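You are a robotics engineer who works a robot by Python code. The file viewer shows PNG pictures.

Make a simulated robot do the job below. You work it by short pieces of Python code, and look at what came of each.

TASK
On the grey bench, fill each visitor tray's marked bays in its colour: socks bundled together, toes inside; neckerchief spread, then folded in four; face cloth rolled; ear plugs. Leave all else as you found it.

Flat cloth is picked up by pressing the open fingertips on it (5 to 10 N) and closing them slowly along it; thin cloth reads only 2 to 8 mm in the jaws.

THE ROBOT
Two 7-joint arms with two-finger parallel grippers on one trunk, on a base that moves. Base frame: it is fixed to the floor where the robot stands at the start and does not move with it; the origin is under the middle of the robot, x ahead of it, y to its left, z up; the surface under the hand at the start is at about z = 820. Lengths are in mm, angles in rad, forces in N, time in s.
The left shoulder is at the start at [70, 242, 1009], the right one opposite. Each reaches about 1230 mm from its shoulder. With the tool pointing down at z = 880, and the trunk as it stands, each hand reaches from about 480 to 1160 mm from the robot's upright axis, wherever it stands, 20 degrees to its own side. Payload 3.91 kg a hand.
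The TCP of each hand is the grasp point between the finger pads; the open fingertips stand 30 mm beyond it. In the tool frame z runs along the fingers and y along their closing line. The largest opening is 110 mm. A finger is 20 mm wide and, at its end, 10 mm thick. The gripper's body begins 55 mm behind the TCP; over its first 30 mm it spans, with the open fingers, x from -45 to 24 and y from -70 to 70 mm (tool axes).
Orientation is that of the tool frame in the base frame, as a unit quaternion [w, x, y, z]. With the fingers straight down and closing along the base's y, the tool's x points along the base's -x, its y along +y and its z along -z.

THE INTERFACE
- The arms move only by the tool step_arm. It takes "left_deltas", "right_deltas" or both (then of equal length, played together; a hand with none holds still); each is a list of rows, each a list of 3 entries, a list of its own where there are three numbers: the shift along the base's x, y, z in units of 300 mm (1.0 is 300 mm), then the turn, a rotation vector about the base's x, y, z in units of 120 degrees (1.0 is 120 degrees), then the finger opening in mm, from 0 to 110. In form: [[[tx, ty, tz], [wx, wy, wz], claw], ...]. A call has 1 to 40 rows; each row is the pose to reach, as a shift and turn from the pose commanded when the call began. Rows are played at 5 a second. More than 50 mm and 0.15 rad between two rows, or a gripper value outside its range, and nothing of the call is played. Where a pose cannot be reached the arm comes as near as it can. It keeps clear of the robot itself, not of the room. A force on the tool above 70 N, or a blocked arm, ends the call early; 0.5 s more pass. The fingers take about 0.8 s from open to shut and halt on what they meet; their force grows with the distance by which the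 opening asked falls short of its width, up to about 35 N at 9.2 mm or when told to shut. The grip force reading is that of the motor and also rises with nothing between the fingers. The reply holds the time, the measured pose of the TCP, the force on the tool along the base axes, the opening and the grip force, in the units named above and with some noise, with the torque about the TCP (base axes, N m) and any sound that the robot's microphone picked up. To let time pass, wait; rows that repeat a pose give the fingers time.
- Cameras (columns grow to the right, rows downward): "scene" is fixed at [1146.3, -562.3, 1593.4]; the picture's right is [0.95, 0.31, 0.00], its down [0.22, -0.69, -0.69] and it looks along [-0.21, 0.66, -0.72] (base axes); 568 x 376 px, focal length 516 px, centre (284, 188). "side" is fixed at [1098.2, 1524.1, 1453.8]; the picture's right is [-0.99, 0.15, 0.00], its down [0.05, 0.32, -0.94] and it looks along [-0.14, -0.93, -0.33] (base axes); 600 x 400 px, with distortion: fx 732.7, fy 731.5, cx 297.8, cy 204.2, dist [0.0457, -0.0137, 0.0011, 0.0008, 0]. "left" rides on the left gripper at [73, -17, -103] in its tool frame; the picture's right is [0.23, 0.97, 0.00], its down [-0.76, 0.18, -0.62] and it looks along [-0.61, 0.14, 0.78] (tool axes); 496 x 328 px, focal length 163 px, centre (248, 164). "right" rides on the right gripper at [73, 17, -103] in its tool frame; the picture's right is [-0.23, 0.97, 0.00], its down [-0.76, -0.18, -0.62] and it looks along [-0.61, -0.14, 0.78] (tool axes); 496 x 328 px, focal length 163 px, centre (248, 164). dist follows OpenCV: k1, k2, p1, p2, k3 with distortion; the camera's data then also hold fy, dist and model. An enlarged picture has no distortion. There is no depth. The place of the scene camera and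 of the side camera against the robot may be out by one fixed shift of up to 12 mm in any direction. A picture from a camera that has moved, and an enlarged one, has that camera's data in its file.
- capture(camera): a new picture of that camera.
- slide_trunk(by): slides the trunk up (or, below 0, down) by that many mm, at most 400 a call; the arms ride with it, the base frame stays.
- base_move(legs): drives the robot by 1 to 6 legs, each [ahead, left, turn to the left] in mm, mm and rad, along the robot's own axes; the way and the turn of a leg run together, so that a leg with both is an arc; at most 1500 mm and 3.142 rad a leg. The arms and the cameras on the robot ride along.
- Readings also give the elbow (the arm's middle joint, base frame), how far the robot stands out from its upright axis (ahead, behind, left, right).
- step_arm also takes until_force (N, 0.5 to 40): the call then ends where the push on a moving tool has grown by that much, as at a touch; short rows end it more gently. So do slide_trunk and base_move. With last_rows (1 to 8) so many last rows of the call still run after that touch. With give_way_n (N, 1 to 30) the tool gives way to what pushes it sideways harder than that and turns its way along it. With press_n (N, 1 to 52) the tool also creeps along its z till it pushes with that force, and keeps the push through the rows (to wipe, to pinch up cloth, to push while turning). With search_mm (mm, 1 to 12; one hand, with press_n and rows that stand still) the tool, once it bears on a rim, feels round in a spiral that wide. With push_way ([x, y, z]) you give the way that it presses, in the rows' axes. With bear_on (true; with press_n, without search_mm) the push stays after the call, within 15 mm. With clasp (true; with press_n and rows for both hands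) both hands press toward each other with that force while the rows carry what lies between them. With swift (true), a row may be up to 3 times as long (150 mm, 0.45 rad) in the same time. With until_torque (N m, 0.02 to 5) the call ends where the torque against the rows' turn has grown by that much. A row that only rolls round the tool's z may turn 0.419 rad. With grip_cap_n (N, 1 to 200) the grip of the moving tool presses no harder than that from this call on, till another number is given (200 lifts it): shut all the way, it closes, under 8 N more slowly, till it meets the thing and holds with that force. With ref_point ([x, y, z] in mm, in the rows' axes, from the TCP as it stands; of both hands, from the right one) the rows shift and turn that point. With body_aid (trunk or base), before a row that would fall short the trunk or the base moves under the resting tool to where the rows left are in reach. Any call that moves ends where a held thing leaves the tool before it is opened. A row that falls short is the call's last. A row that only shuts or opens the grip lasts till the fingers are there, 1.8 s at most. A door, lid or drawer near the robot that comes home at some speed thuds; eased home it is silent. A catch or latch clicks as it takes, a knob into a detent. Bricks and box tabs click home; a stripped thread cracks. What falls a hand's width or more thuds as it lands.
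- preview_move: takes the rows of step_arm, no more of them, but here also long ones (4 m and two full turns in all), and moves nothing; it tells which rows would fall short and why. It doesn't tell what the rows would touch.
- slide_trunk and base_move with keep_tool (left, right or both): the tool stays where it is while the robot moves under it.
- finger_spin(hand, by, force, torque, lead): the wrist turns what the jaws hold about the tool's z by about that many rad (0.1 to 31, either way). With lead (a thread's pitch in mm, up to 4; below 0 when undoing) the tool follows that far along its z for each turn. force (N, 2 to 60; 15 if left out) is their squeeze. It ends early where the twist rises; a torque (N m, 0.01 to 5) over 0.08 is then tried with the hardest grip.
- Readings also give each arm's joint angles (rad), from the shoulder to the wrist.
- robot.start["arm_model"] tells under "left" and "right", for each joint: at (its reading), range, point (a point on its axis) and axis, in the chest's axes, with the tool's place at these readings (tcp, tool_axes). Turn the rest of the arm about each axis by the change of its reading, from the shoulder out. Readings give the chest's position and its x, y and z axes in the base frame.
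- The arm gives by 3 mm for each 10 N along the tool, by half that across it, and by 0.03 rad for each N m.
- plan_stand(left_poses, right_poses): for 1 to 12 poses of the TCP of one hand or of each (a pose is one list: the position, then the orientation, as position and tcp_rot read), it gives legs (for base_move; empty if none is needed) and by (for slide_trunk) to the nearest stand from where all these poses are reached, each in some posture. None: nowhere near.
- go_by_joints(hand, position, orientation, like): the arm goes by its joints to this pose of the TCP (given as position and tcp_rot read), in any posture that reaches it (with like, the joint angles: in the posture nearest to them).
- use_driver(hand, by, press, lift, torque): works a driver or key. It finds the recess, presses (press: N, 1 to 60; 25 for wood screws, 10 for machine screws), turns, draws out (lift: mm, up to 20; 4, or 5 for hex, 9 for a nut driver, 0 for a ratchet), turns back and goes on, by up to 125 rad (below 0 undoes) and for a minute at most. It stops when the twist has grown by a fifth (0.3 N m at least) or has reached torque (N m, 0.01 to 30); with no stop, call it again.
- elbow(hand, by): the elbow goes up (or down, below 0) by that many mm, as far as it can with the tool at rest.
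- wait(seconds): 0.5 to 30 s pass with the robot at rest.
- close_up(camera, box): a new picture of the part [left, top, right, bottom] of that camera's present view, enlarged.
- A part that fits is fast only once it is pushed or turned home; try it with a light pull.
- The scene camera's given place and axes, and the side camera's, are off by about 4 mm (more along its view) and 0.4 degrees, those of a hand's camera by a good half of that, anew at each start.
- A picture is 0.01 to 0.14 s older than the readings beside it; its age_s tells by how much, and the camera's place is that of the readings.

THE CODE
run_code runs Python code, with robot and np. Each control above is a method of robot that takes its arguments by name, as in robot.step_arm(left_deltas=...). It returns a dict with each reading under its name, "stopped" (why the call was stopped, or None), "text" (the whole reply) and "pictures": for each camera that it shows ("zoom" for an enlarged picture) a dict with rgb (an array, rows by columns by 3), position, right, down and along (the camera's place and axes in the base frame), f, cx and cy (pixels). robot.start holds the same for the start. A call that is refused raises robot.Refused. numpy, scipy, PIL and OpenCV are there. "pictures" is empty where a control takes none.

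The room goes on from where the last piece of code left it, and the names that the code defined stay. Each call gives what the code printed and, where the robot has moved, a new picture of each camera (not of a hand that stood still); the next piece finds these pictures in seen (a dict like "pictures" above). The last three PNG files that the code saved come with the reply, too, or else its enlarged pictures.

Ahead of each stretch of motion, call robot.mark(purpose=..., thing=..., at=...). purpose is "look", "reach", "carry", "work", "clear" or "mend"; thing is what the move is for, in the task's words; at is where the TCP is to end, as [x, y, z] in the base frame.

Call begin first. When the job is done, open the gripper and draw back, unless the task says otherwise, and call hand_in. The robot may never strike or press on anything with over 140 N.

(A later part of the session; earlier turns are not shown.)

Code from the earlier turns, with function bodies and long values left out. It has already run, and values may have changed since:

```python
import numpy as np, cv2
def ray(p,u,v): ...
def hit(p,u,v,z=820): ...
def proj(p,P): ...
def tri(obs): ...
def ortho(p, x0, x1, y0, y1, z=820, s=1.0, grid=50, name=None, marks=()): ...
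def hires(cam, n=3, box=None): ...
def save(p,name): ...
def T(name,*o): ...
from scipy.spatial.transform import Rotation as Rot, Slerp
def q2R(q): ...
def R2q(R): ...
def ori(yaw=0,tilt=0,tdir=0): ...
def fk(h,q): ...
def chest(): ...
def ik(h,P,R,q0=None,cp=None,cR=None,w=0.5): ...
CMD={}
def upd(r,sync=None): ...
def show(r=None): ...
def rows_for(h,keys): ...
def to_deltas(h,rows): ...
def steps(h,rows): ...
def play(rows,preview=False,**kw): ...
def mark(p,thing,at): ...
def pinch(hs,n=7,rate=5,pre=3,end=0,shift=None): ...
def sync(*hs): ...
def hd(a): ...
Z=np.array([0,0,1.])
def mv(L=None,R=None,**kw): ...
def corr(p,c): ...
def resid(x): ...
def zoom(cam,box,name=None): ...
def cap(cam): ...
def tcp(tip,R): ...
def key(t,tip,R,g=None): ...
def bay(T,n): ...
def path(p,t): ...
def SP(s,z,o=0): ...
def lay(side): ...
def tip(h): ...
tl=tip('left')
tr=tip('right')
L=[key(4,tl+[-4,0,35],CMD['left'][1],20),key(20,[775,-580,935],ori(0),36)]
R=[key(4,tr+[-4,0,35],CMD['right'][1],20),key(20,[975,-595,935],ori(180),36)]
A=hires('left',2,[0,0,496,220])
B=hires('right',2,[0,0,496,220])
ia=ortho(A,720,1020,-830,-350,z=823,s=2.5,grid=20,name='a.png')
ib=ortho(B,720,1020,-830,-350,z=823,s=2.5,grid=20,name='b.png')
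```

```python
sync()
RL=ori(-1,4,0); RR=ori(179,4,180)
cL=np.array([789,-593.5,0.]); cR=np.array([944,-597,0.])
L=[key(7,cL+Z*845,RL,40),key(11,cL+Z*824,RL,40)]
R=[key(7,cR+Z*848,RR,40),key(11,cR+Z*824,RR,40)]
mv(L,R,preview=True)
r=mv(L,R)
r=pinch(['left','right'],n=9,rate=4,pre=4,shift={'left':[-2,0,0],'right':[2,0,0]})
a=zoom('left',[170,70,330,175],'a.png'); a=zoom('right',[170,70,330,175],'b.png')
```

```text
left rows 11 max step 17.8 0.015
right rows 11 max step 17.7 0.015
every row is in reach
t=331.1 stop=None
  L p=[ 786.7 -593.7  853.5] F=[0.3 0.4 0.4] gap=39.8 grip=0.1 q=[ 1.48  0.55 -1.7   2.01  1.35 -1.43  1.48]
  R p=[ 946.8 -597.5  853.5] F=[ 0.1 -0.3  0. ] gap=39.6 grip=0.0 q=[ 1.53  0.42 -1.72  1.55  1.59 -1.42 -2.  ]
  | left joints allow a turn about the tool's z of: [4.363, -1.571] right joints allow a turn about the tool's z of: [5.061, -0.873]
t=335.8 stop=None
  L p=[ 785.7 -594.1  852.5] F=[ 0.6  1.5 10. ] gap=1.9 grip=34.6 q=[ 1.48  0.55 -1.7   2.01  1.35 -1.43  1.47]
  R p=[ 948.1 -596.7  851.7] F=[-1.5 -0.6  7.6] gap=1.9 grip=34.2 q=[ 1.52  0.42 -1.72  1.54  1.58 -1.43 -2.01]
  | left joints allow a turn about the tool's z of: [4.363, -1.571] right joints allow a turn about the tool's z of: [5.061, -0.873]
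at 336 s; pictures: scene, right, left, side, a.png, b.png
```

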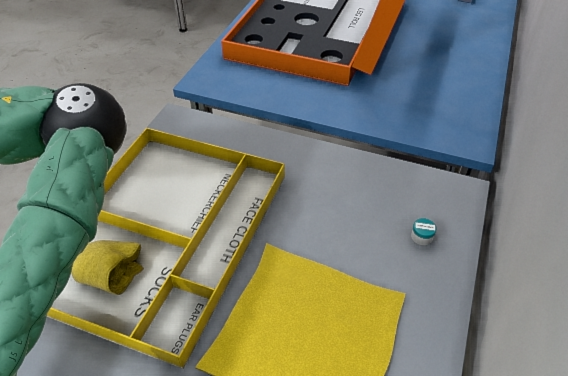

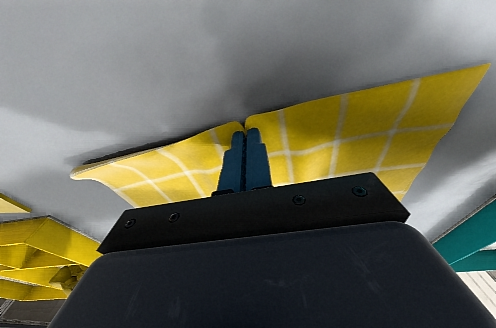

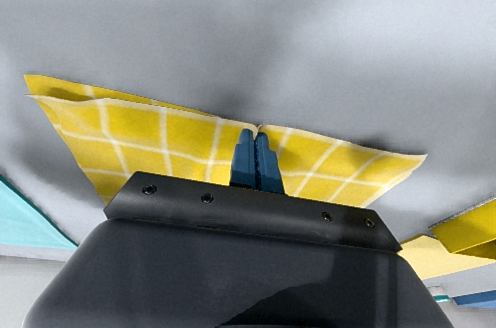

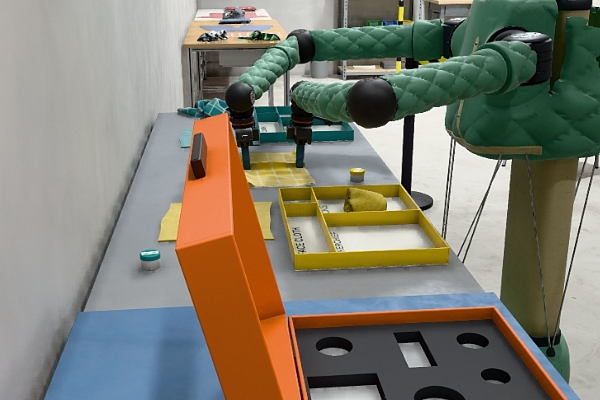

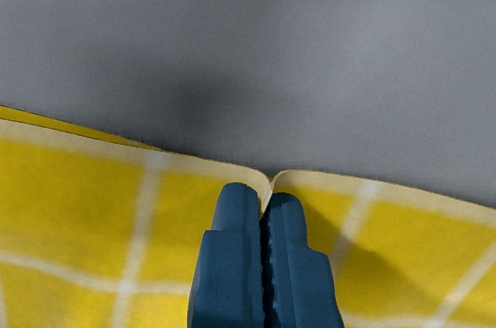

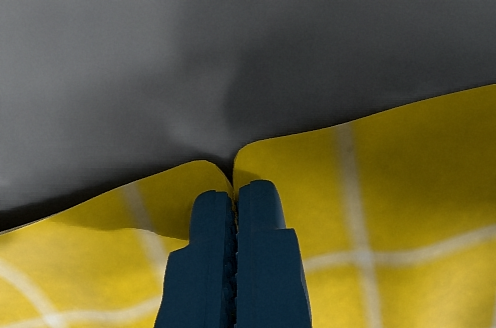

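```python
tl=tip('left'); tr=tip('right')
mark('work','yellow neckerchief',[947,-597,1110])
r=mv([key(6,tl+[-1,0,48],RL,0)],[key(6,tr+[1,0,48],RR,0)])
a=zoom('left',[100,40,400,220],'a.png'); a=zoom('side',[225,130,325,197],'b.png'); a=zoom('right',[100,40,400,220],'c.png')
```

```text
t=337.4 stop=None
  L p=[ 784.5 -593.6  896.9] F=[1.  0.5 0.1] gap=1.9 grip=34.5 q=[ 1.52  0.56 -1.66  2.03  1.4  -1.48  1.47]
  R p=[ 948.7 -597.   896. ] F=[-1.1 -0.4 -0.2] gap=1.9 grip=34.1 q=[ 1.56  0.42 -1.68  1.56  1.61 -1.48 -2.  ]
  | left joints allow a turn about the tool's z of: [4.363, -1.571] right joints allow a turn about the tool's z of: [5.061, -0.873]
at 337 s; pictures: scene, right, left, side, a.png, b.png, c.png
```

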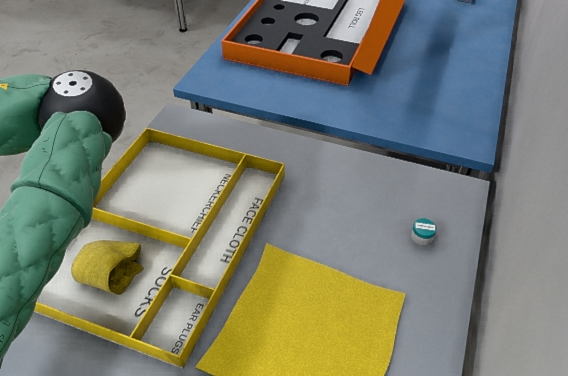

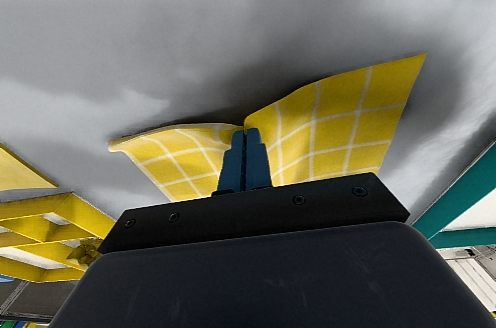

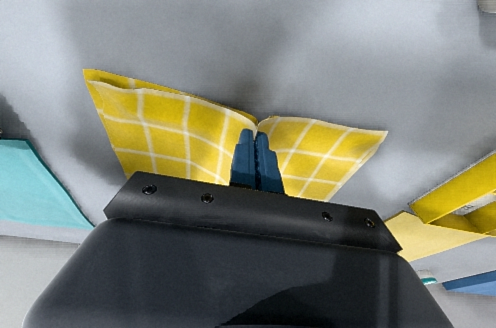

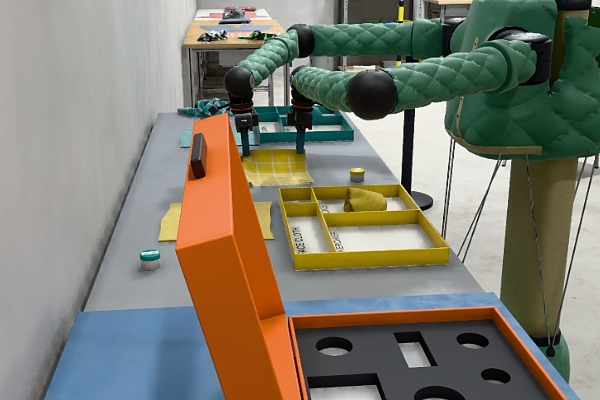

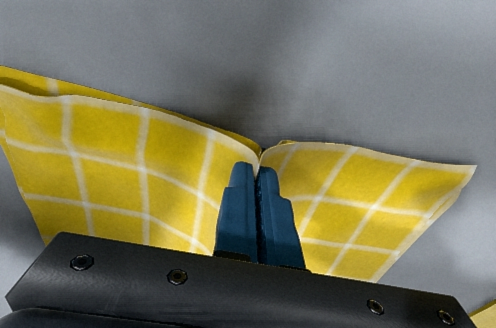

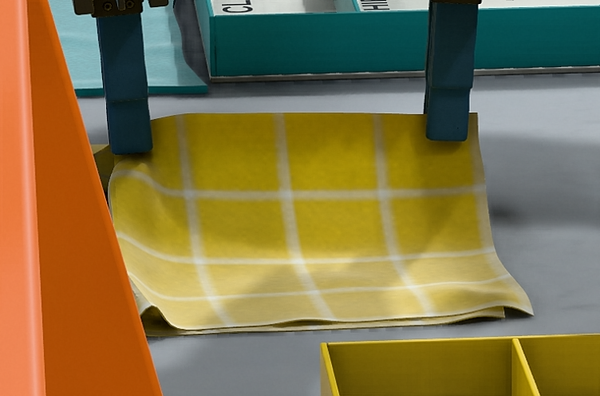

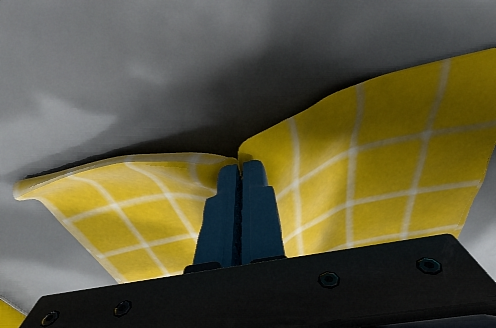

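```python
tl=tip('left'); tr=tip('right')
r=mv([key(16,tl+[0,0,222],RL,0)],[key(16,tr+[-1,0,222],RR,0)])
a=zoom('left',[150,40,350,190],'a.png'); a=zoom('side',[210,60,340,190],'b.png'); a=zoom('right',[150,40,350,190],'c.png')
```

```text
t=341.5 stop=None
  L p=[ 784.2 -593.6 1118.8] F=[0.8 0.4 0. ] gap=1.9 grip=34.4 q=[ 1.75  0.55 -1.48  2.    1.71 -1.66  1.45]
  R p=[ 948.4 -597.3 1117.8] F=[-0.6 -0.2 -0.3] gap=1.9 grip=33.9 q=[ 1.77  0.42 -1.57  1.53  1.81 -1.68 -2.  ]
  | left joints allow a turn about the tool's z of: [4.363, -1.571] right joints allow a turn about the tool's z of: [5.411, -0.873]
at 342 s; pictures: scene, right, left, side, a.png, b.png, c.png
```

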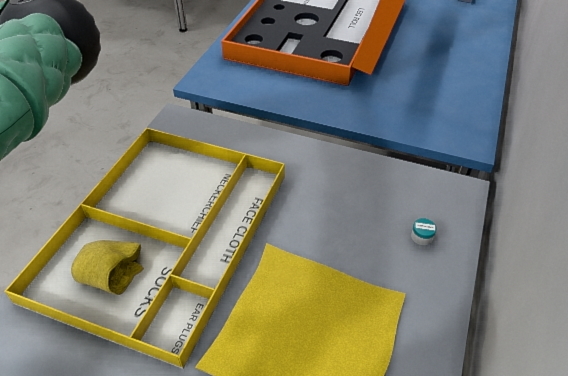

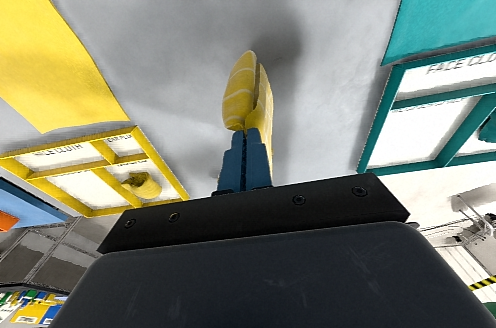

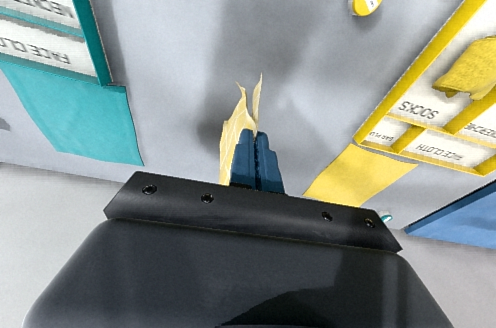

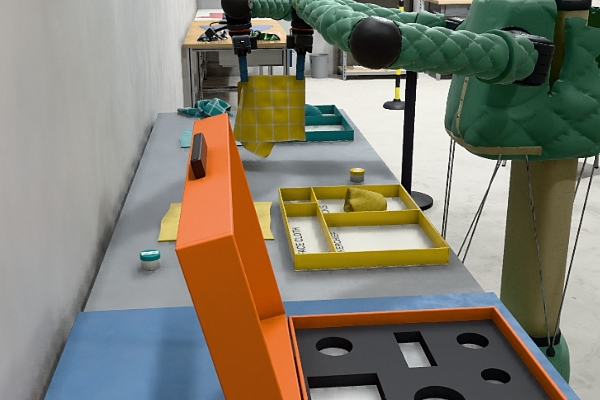

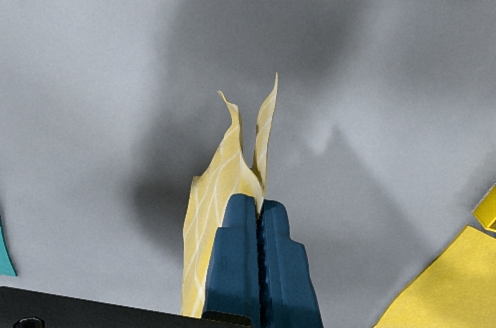

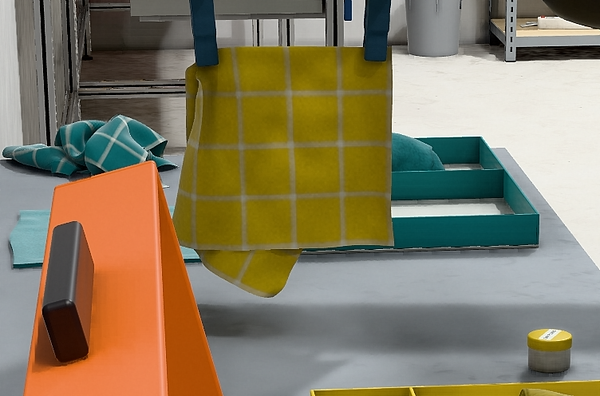

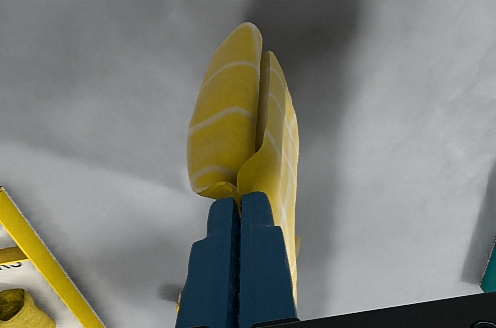

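```python
sync()
tl=tip('left'); tr=tip('right')
mark('mend','yellow neckerchief',[947,-480,858])
def rl(t): return Rot.from_euler('x',-t,degrees=True)*RL
def rr(t): return Rot.from_euler('x',-t,degrees=True)*RR
pts=[(7,-690,1056,0),(10,-676,1030,0),(13,-645,998,3),(18,-570,918,10),(23,-505,852,18),(27,-478,830,22)]
L=[key(t,[tl[0],y,z],rl(a),0) for t,y,z,a in pts]; R=[key(t,[tr[0],y-3,z],rr(a),0) for t,y,z,a in pts]
print(rl(22).as_matrix()[:,2])
L+= [key(29,[tl[0],-474,832],rl(22),18),key(34,[tl[0],-458,872],rl(18),20)]
R+= [key(29,[tr[0],-477,832],rr(22),18),key(34,[tr[0],-461,872],rr(18),20)]
mv(L,R,preview=True)
r=mv(L,R)
a=zoom('side',[220,135,320,200],'a.png')
A=hires('left',2,[0,0,400,220]); B=hires('right',2,[100,0,496,220]); save(A,'b.png'); save(B,'c.png')
```

```text
[ 0.07 -0.37 -0.92]
left rows 34 max step 24.0 0.03
right rows 34 max step 24.0 0.03
every row is in reach
t=349.4 stop=None
  L p=[ 784.2 -448.5  900.2] F=[0.1 0.5 0.2] gap=18.0 grip=0.0 q=[ 1.42  0.94 -1.56  2.14  1.48 -1.2   1.19]
  R p=[ 948.8 -451.4  900.4] F=[-0.1 -0.4 -0.3] gap=18.7 grip=0.1 q=[ 1.6   0.07 -1.77  1.29  1.6  -1.71 -1.9 ]
  | left joints allow a turn about the tool's z of: [4.189, -1.745] right joints allow a turn about the tool's z of: [4.887, -1.047]
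at 349 s; pictures: scene, right, left, side, a.png, b.png, c.png
```

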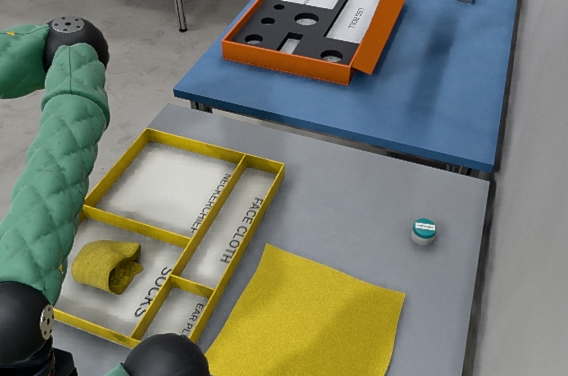

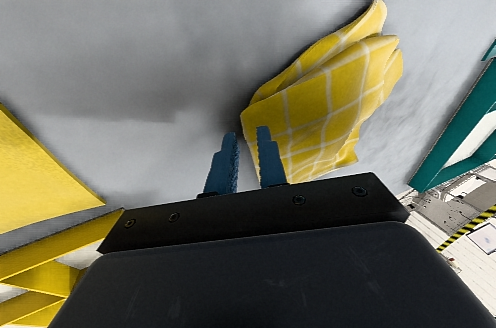

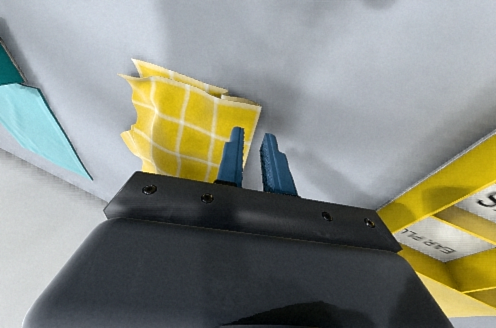

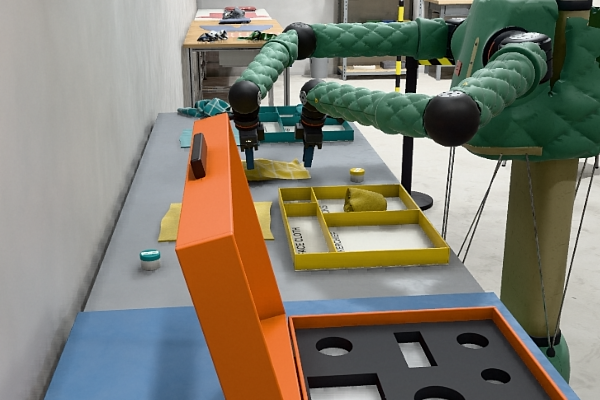

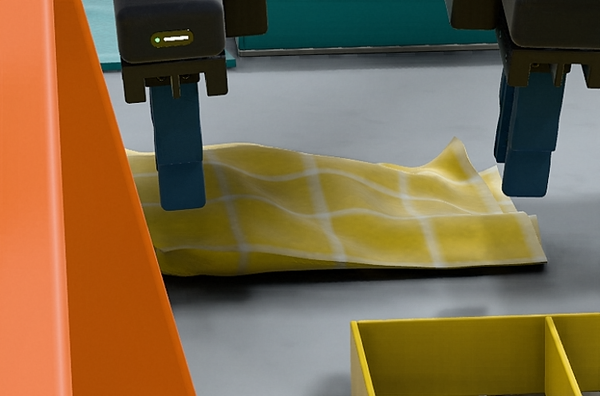

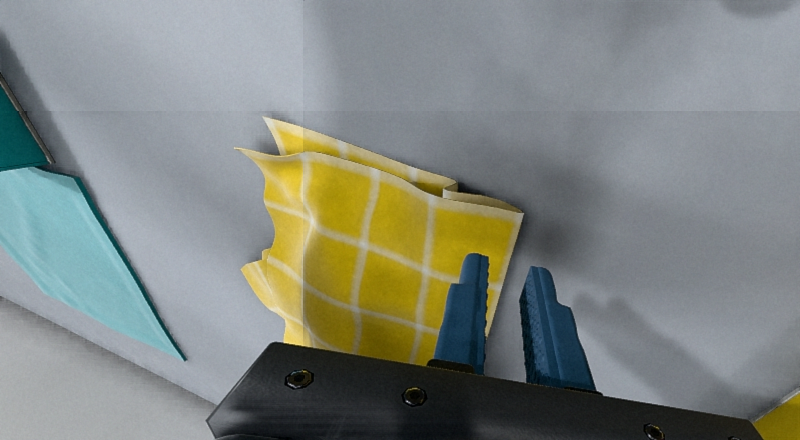

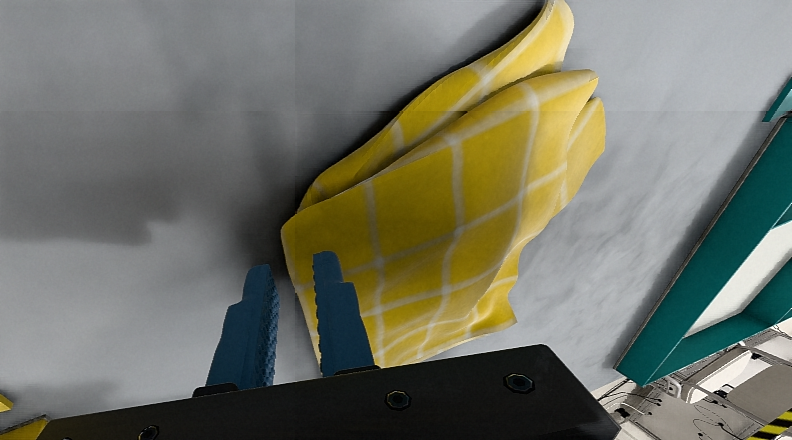

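```python
A=hires('left',5,[100,40,200,150]); save(A,'a.png')
C=hires('side',6,[275,145,325,185]); save(C,'b.png')
A2=hires('left',2,[0,0,400,220]); ortho(A2,720,920,-760,-440,z=824,s=3,grid=20,name='c.png')
```

```text
at 349 s; pictures: a.png, b.png, c.png
```

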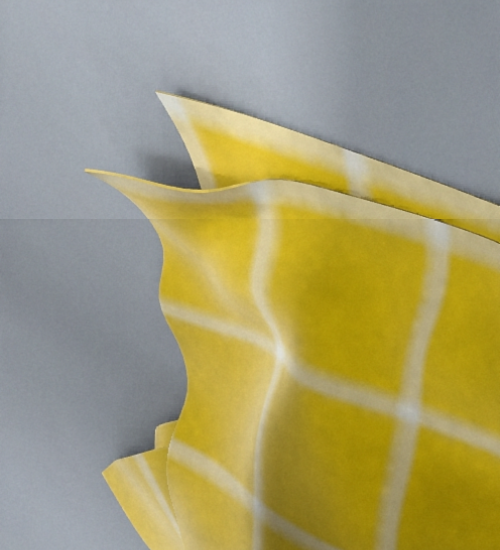

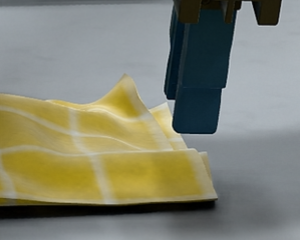

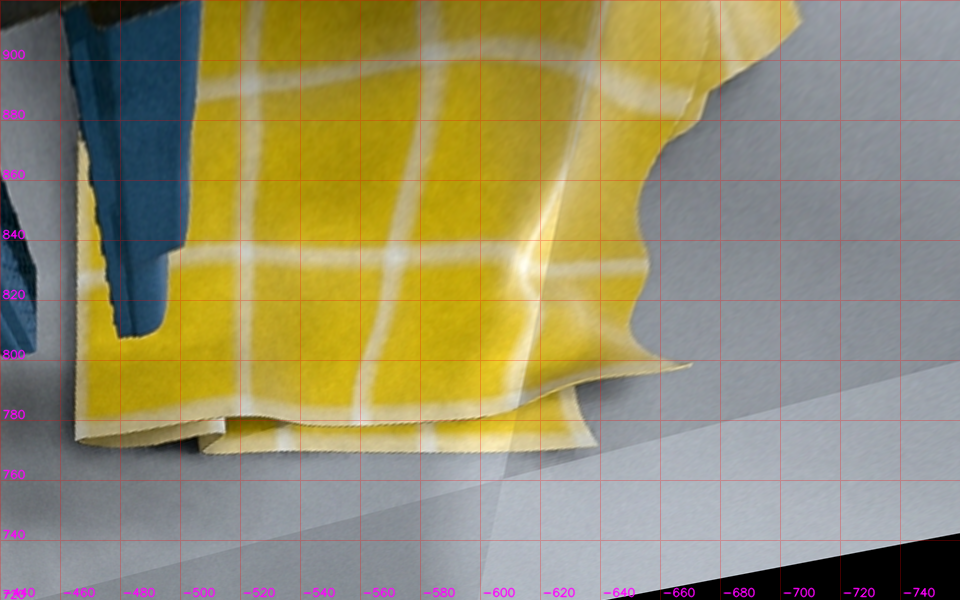

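```python
P1,r1=tri([(A,85,170),(C,127,74)]); P2,r2=tri([(A,156,92),(C,167,102)]); print(P1,r1,P2,r2, hit(A,156,92,822))
sync()
RL=ori(-45); RR=ori(135)
cL=P1*[1,1,0]+hd(45)*8
L=[key(7,[785,-520,905],ori(-15,8,270),26),key(17,cL+Z*880,RL,30)]
R=[key(7,[985,-620,915],ori(165,8,270),24),key(17,[890,-810,925],RR,34)]
mv(L,R,preview=True)
mark('mend','yellow neckerchief corner',cL+Z*855)
r=mv(L,R)
A=hires('left',4,[170,50,330,180]); save(A,'a.png')
B=hires('right',4,[150,90,350,200]); save(B,'b.png')
C=hires('side',6,[270,145,330,185]); save(C,'c.png')
```

```text
[ 788.95 -648.39  840.38] [np.float64(0.6027640331613922), np.float64(0.6027640331612977)] [ 769.86 -634.54  828.07] [np.float64(0.16201169501706214), np.float64(0.162011695017102)] [ 772.37 -641.62  822.  ]
left rows 17 max step 17.3 0.072
right rows 17 max step 33.2 0.072
every row is in reach
t=354.1 stop=None
  L p=[ 794.2 -642.7  909.6] F=[0.  0.3 0.4] gap=30.0 grip=0.1 q=[ 1.54  0.46 -1.65  1.94  1.5  -1.49  0.7 ]
  R p=[ 889.3 -809.2  955.2] F=[ 0.3 -0.2  0.2] gap=34.8 grip=0.1 q=[ 1.64  0.83 -1.69  1.87  1.59 -1.49 -1.33]
  | left joints allow a turn about the tool's z of: [3.665, -2.269] right joints allow a turn about the tool's z of: [4.363, -1.571]
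at 354 s; pictures: scene, right, left, side, a.png, b.png, c.png
```

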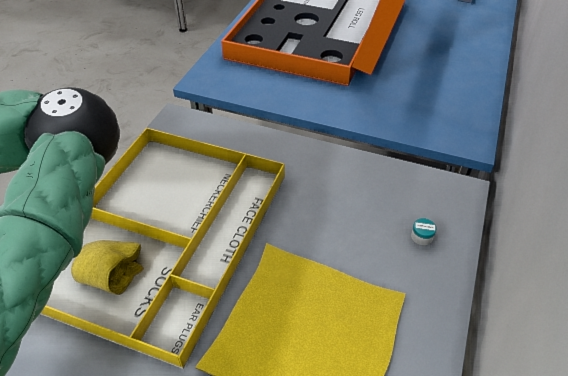

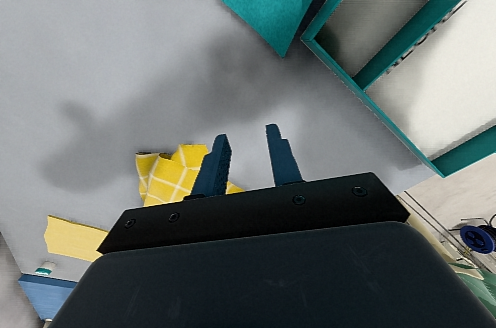

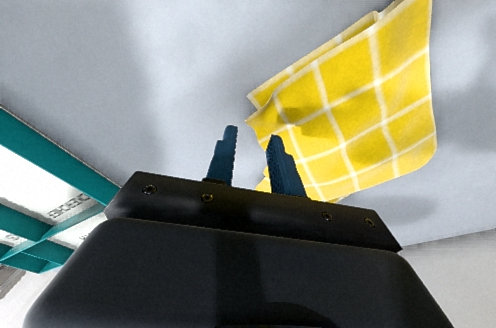

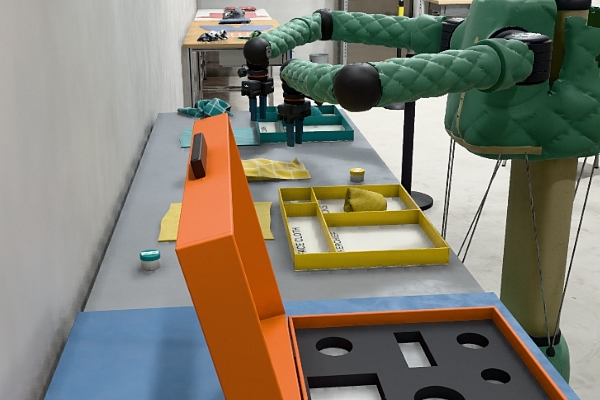

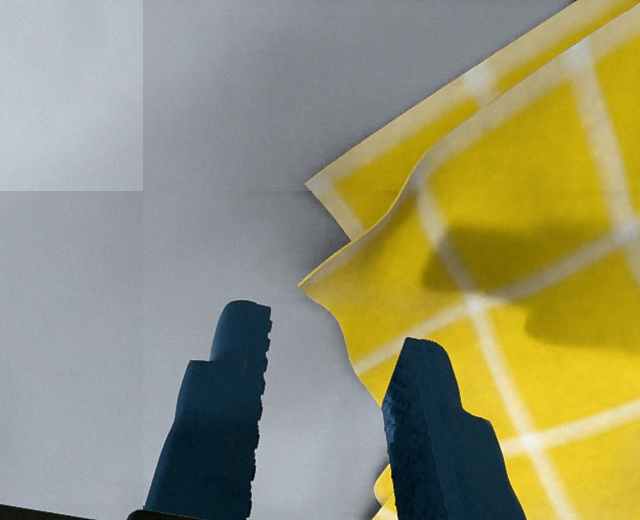

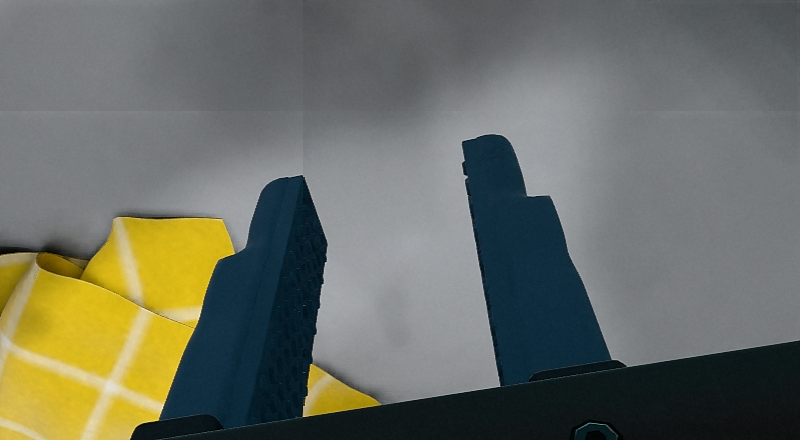

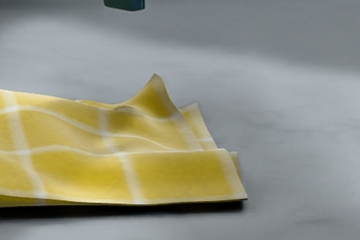

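```python
P1b,r1=tri([(A,298,286),(C,156,74)]); print(P1b,r1)
sync()
cL=np.array([795,-644,0.])
r=mv(L=[key(8,cL+Z*826,RL,30),key(10,cL+Z*826+hd(45)*1.5,RL,15),key(13,cL+Z*826+hd(45)*3,RL,0),key(14,cL+Z*826+hd(45)*3,RL,0)])
r=mv(L=[key(6,[797,-610,890],ori(-30),0)])
a=zoom('left',[170,50,330,180],'a.png'); a=zoom('side',[250,125,330,185],'b.png')
```

```text
[ 789.54 -649.57  839.9 ] [np.float64(0.6941766092313227), np.float64(0.694176609231323)]
t=363.3 stop=None
  L p=[ 797.3 -642.3  856.3] F=[0.1 0.5 0.3] gap=1.7 grip=35.5 q=[ 1.5   0.45 -1.7   1.91  1.44 -1.44  0.69]
  R p=[ 889.3 -809.5  955.1] F=[ 0.   0.  -0.1] gap=34.8 grip=0.0 q=[ 1.65  0.83 -1.7   1.87  1.59 -1.48 -1.33]
  | left joints allow a turn about the tool's z of: [3.665, -2.269]
t=365.1 stop=None
  L p=[ 797.3 -610.8  919.9] F=[0.2 0.6 0.1] gap=1.7 grip=34.7 q=[ 1.54  0.52 -1.64  1.96  1.5  -1.5   0.93]
  R p=[ 889.2 -809.4  954.5] F=[-0.1 -0.3  0.1] gap=34.8 grip=0.0 q=[ 1.65  0.83 -1.71  1.87  1.59 -1.48 -1.33]
  | left joints allow a turn about the tool's z of: [3.84, -2.094]
at 365 s; pictures: scene, left, side, a.png, b.png
```

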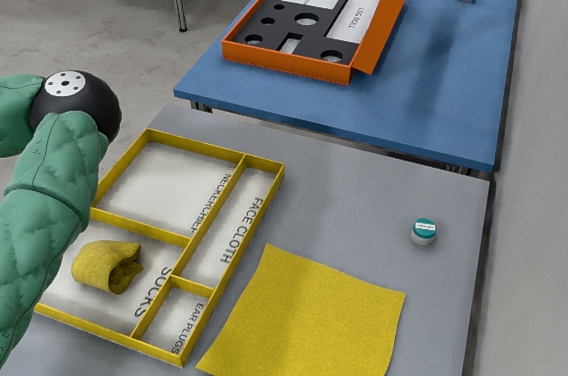

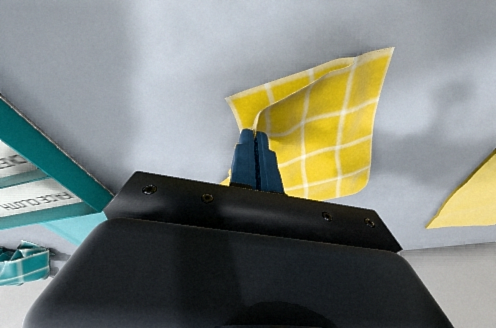

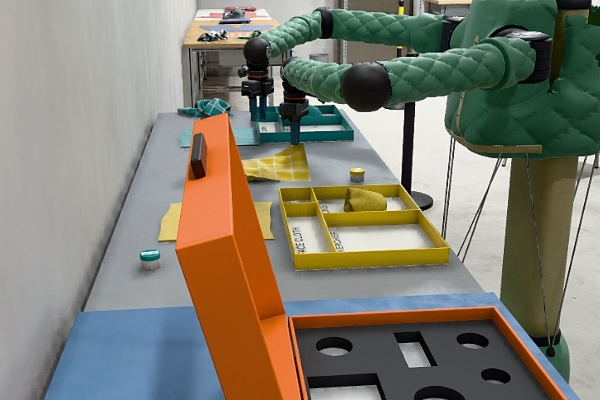

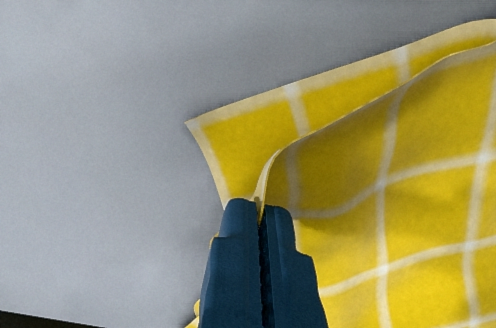

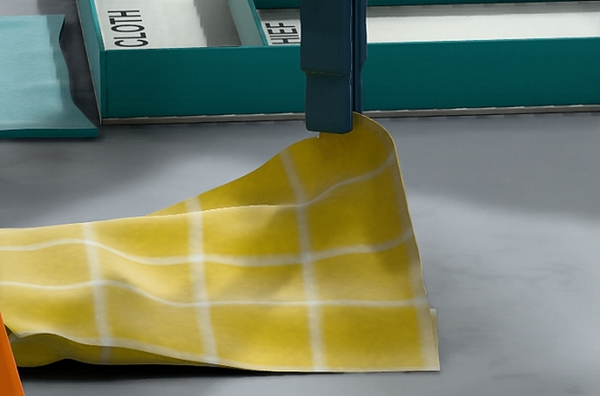

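```python
RR=ori(135); cR=np.array([771,-638,0.])+hd(45)*18
L=[key(7,[800,-530,955],ori(10),0),key(16,[810,-400,965],ori(70),0)]
R=[key(5,[880,-800,922],RR,30),key(16,cR+Z*875,RR,24)]
mark('mend','yellow neckerchief corner',cR+Z*851)
r=mv(L,R)
B=hires('right',4,[150,50,350,190]); save(B,'a.png'); ortho(B,730,860,-700,-560,z=822,s=5,grid=20,name='b.png')
a=zoom('side',[230,110,330,200],'c.png')
```

```text
t=369.6 stop=None
  L p=[ 810.6 -401.3  995.5] F=[0.  0.5 0.4] gap=1.7 grip=34.9 q=[ 1.62  0.89 -1.59  2.06  1.6  -1.57  2.39]
  R p=[ 784.3 -626.1  904.9] F=[ 0.  -0.3 -0.1] gap=25.7 grip=0.0 q=[ 1.58  0.59 -1.72  2.02  1.51 -1.44 -0.92]
  | left joints allow a turn about the tool's z of: [5.236, -0.524] right joints allow a turn about the tool's z of: [3.84, -1.92]
at 370 s; pictures: scene, right, left, side, a.png, b.png, c.png
```

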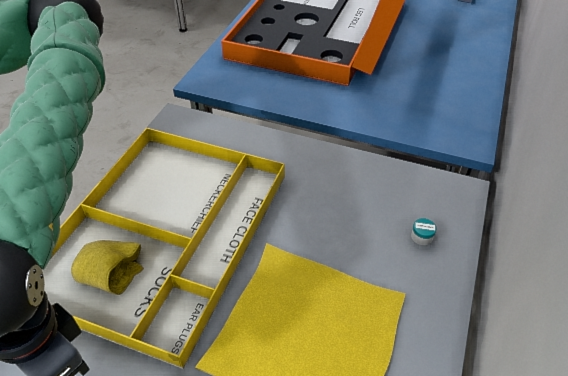

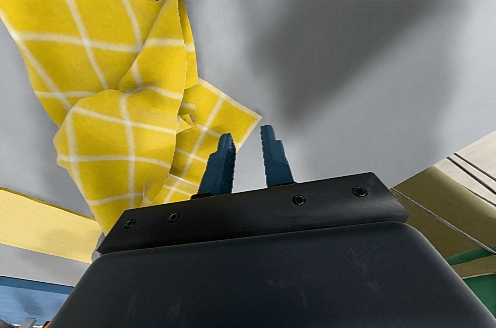

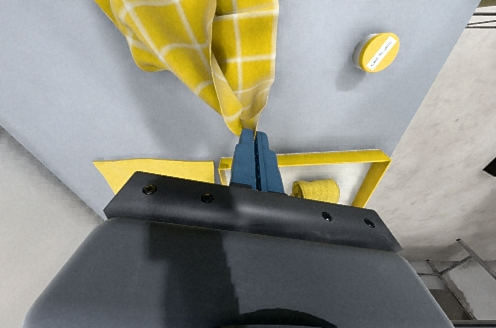

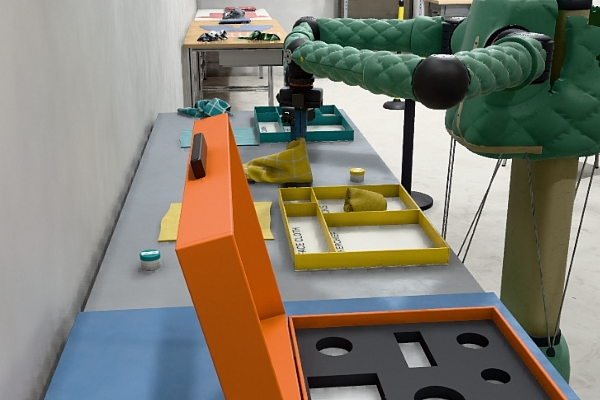

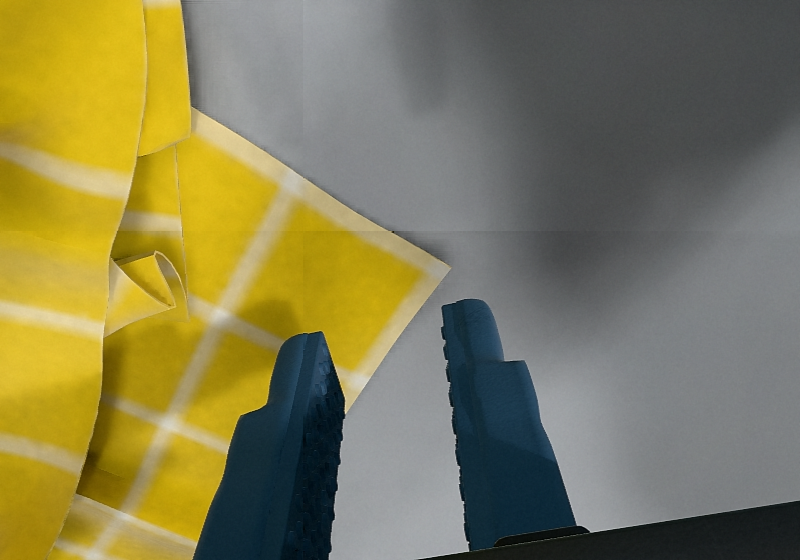

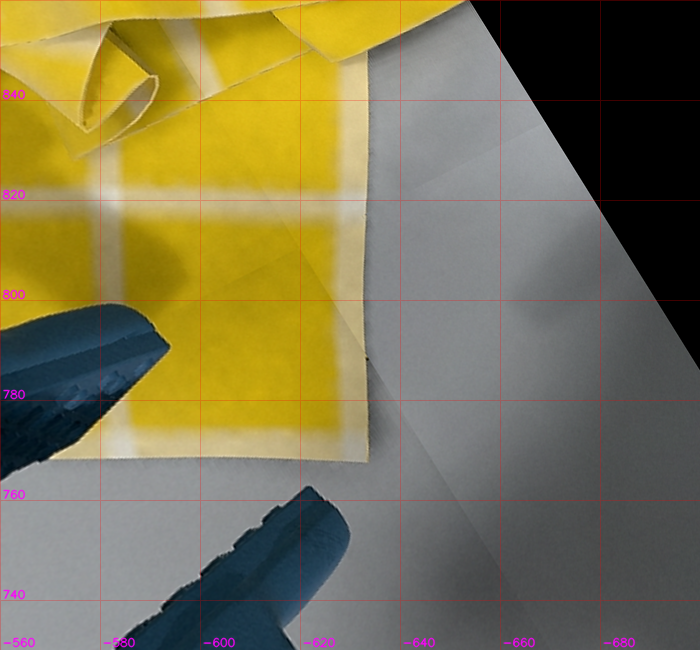

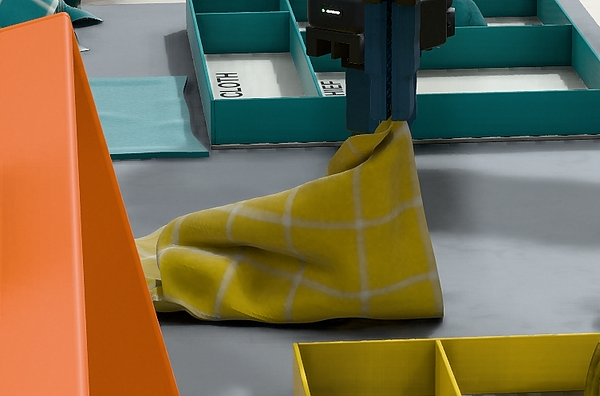

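```python
sync('right')
cR=np.array([768.5,-634,0.])+hd(45)*20
r=mv(R=[key(4,cR+Z*840,RR,26),key(8,cR+Z*822.5,RR,26)])
r=pinch(['right'],n=8,rate=4,pre=3,shift={'right':hd(45)*5})
a=zoom('right',[190,80,310,165],'a.png')
```

```text
t=371.4 stop=None
  L p=[ 810.6 -401.1  995.4] F=[0.1 0.5 0.3] gap=1.7 grip=34.8 q=[ 1.63  0.89 -1.59  2.06  1.6  -1.57  2.39]
  R p=[ 782.1 -619.8  852.9] F=[ 0.  -0.2  0.1] gap=25.7 grip=0.0 q=[ 1.54  0.57 -1.76  2.    1.44 -1.39 -0.91]
  | right joints allow a turn about the tool's z of: [4.014, -2.094]
t=374.2 stop=None
  L p=[ 810.3 -401.1  995.6] F=[0.1 0.5 0.2] gap=1.7 grip=35.5 q=[ 1.62  0.89 -1.59  2.06  1.6  -1.57  2.39]
  R p=[ 785.6 -616.2  851.1] F=[-1.  -1.3  7.9] gap=0.0 grip=27.5 q=[ 1.53  0.56 -1.76  1.99  1.44 -1.39 -0.92]
  | right joints allow a turn about the tool's z of: [4.014, -2.094]
at 374 s; pictures: scene, right, side, a.png
```

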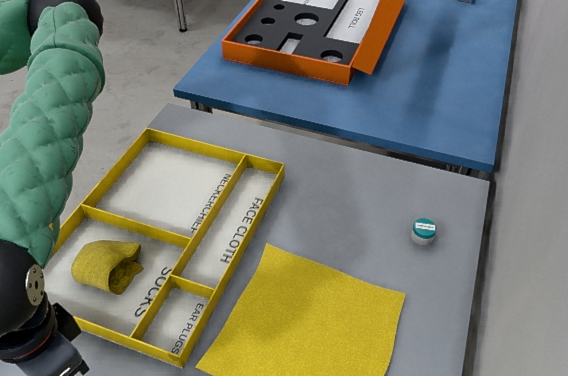

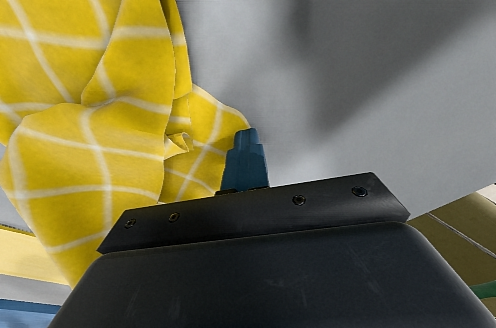

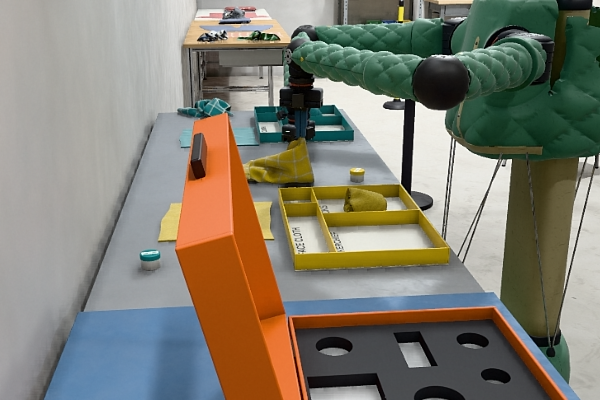

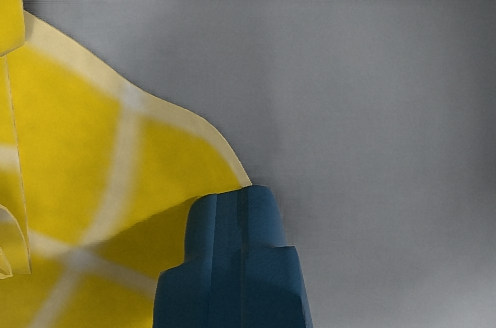

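```python
RR=ori(100)
r=mv(R=[key(3,[787,-616,838],ori(130),14),key(8,[796,-618,858],RR,38)])
B=hires('right',4,[150,50,350,190]); save(B,'a.png'); ortho(B,730,860,-700,-560,z=822,s=5,grid=20,name='b.png')
```

```text
t=376.1 stop=None
  L p=[ 810.5 -401.   995.4] F=[0.3 0.4 0.2] gap=1.7 grip=35.3 q=[ 1.62  0.89 -1.59  2.06  1.6  -1.57  2.39]
  R p=[ 796.3 -618.3  884.7] F=[ 0.1 -0.3  0.1] gap=37.9 grip=0.0 q=[ 1.54  0.57 -1.71  1.98  1.48 -1.44 -0.33]
  | right joints allow a turn about the tool's z of: [3.316, -2.618]
at 376 s; pictures: scene, right, side, a.png, b.png
```

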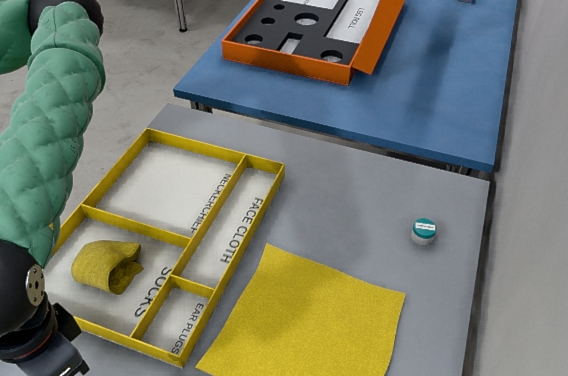

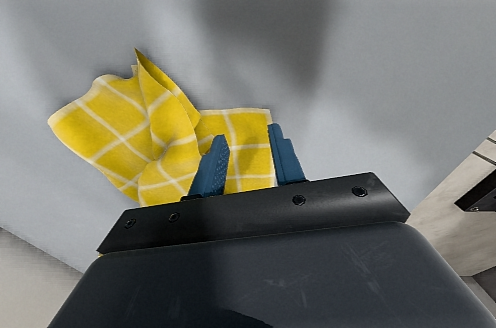

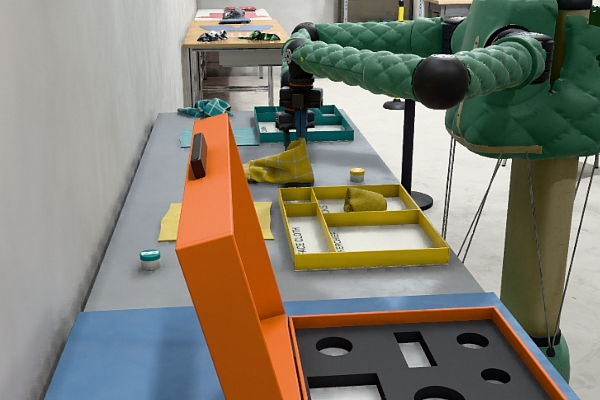

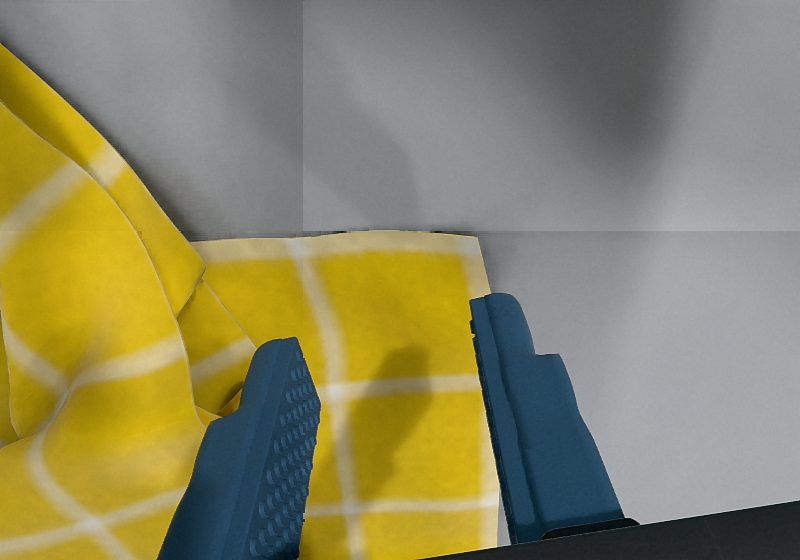

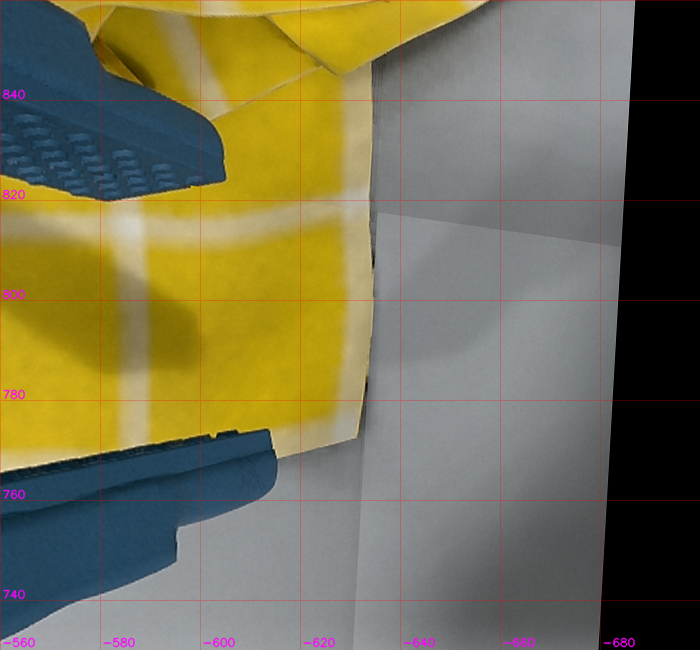

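```python
sync('right')
RR=ori(95); cR=np.array([794,-621,0.])
r=mv(R=[key(3,cR+Z*838,RR,36),key(7,cR+Z*822.5,RR,36)])
r=pinch(['right'],n=8,rate=4,pre=3,shift={'right':hd(5)*5})
a=zoom('right',[190,80,310,165],'a.png')
```

```text
t=377.8 stop=None
  L p=[ 810.5 -401.1  995.4] F=[0.3 0.5 0.2] gap=1.7 grip=34.8 q=[ 1.62  0.89 -1.59  2.06  1.6  -1.57  2.39]
  R p=[ 793.  -620.9  852.8] F=[ 0.1 -0.2  0.6] gap=35.0 grip=0.0 q=[ 1.51  0.57 -1.74  1.98  1.43 -1.4  -0.24]
  | right joints allow a turn about the tool's z of: [3.316, -2.618]
t=381.2 stop=None
  L p=[ 810.3 -401.   995.6] F=[0.3 0.5 0.2] gap=1.7 grip=35.5 q=[ 1.62  0.89 -1.59  2.06  1.6  -1.57  2.39]
  R p=[ 798.5 -620.7  851.1] F=[-0.4 -0.2  8.8] gap=1.7 grip=34.7 q=[ 1.5   0.57 -1.74  1.96  1.43 -1.4  -0.25]
  | right joints allow a turn about the tool's z of: [3.316, -2.618]
at 381 s; pictures: scene, right, side, a.png
```

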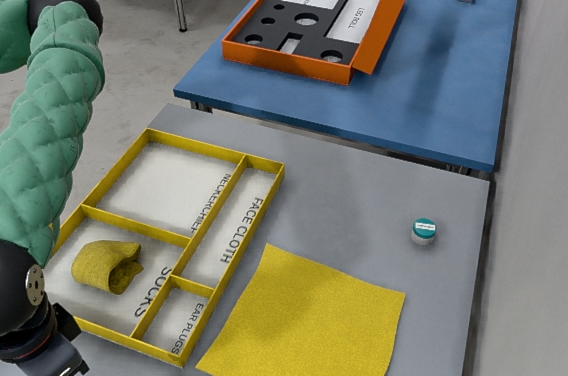

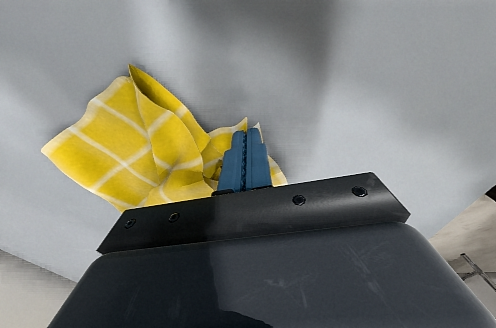

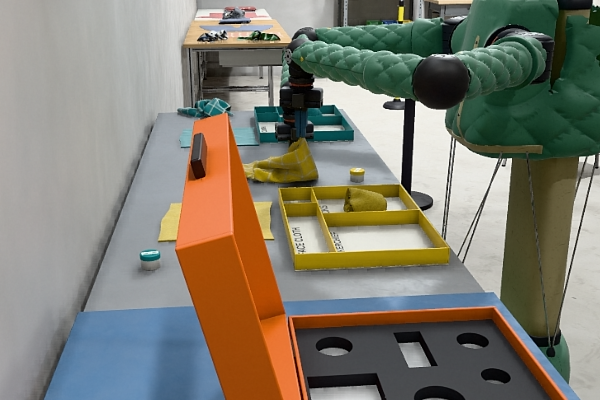

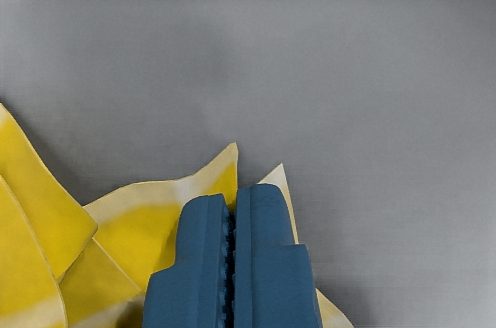

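```python
mark('mend','yellow neckerchief',[1160,-770,1250])
L=[key(7,[850,-410,1020],ori(72,3,0),0),key(15,[980,-410,1170],ori(75,10,0),0),key(24,[1165,-408,1245],ori(78,15,0),0)]
R=[key(7,[840,-690,965],ori(94,3,0),0),key(15,[980,-755,1140],ori(92,10,0),0),key(24,[1165,-770,1222],ori(90,15,0),0)]
r=mv(L,R)
a=zoom('side',[130,10,280,200],'a.png'); a=zoom('left',[150,0,370,190],'b.png'); a=zoom('right',[150,30,370,190],'c.png')
```

```text
t=387.3 stop=None
  L p=[1157.6 -409.  1274. ] F=[-0.3 -0.9  0. ] gap=1.7 grip=34.7 q=[ 1.86  0.44 -1.49  1.04  1.53 -1.65  1.96]
  R p=[1157.2 -769.7 1248.2] F=[ 0.1  0.7 -0.2] gap=1.7 grip=34.9 q=[ 1.85  0.43 -1.53  1.06  1.56 -1.61 -0.94]
  | left joints allow a turn about the tool's z of: [4.887, -1.047] right joints allow a turn about the tool's z of: [3.84, -1.92]
at 388 s; pictures: scene, right, left, side, a.png, b.png, c.png
```

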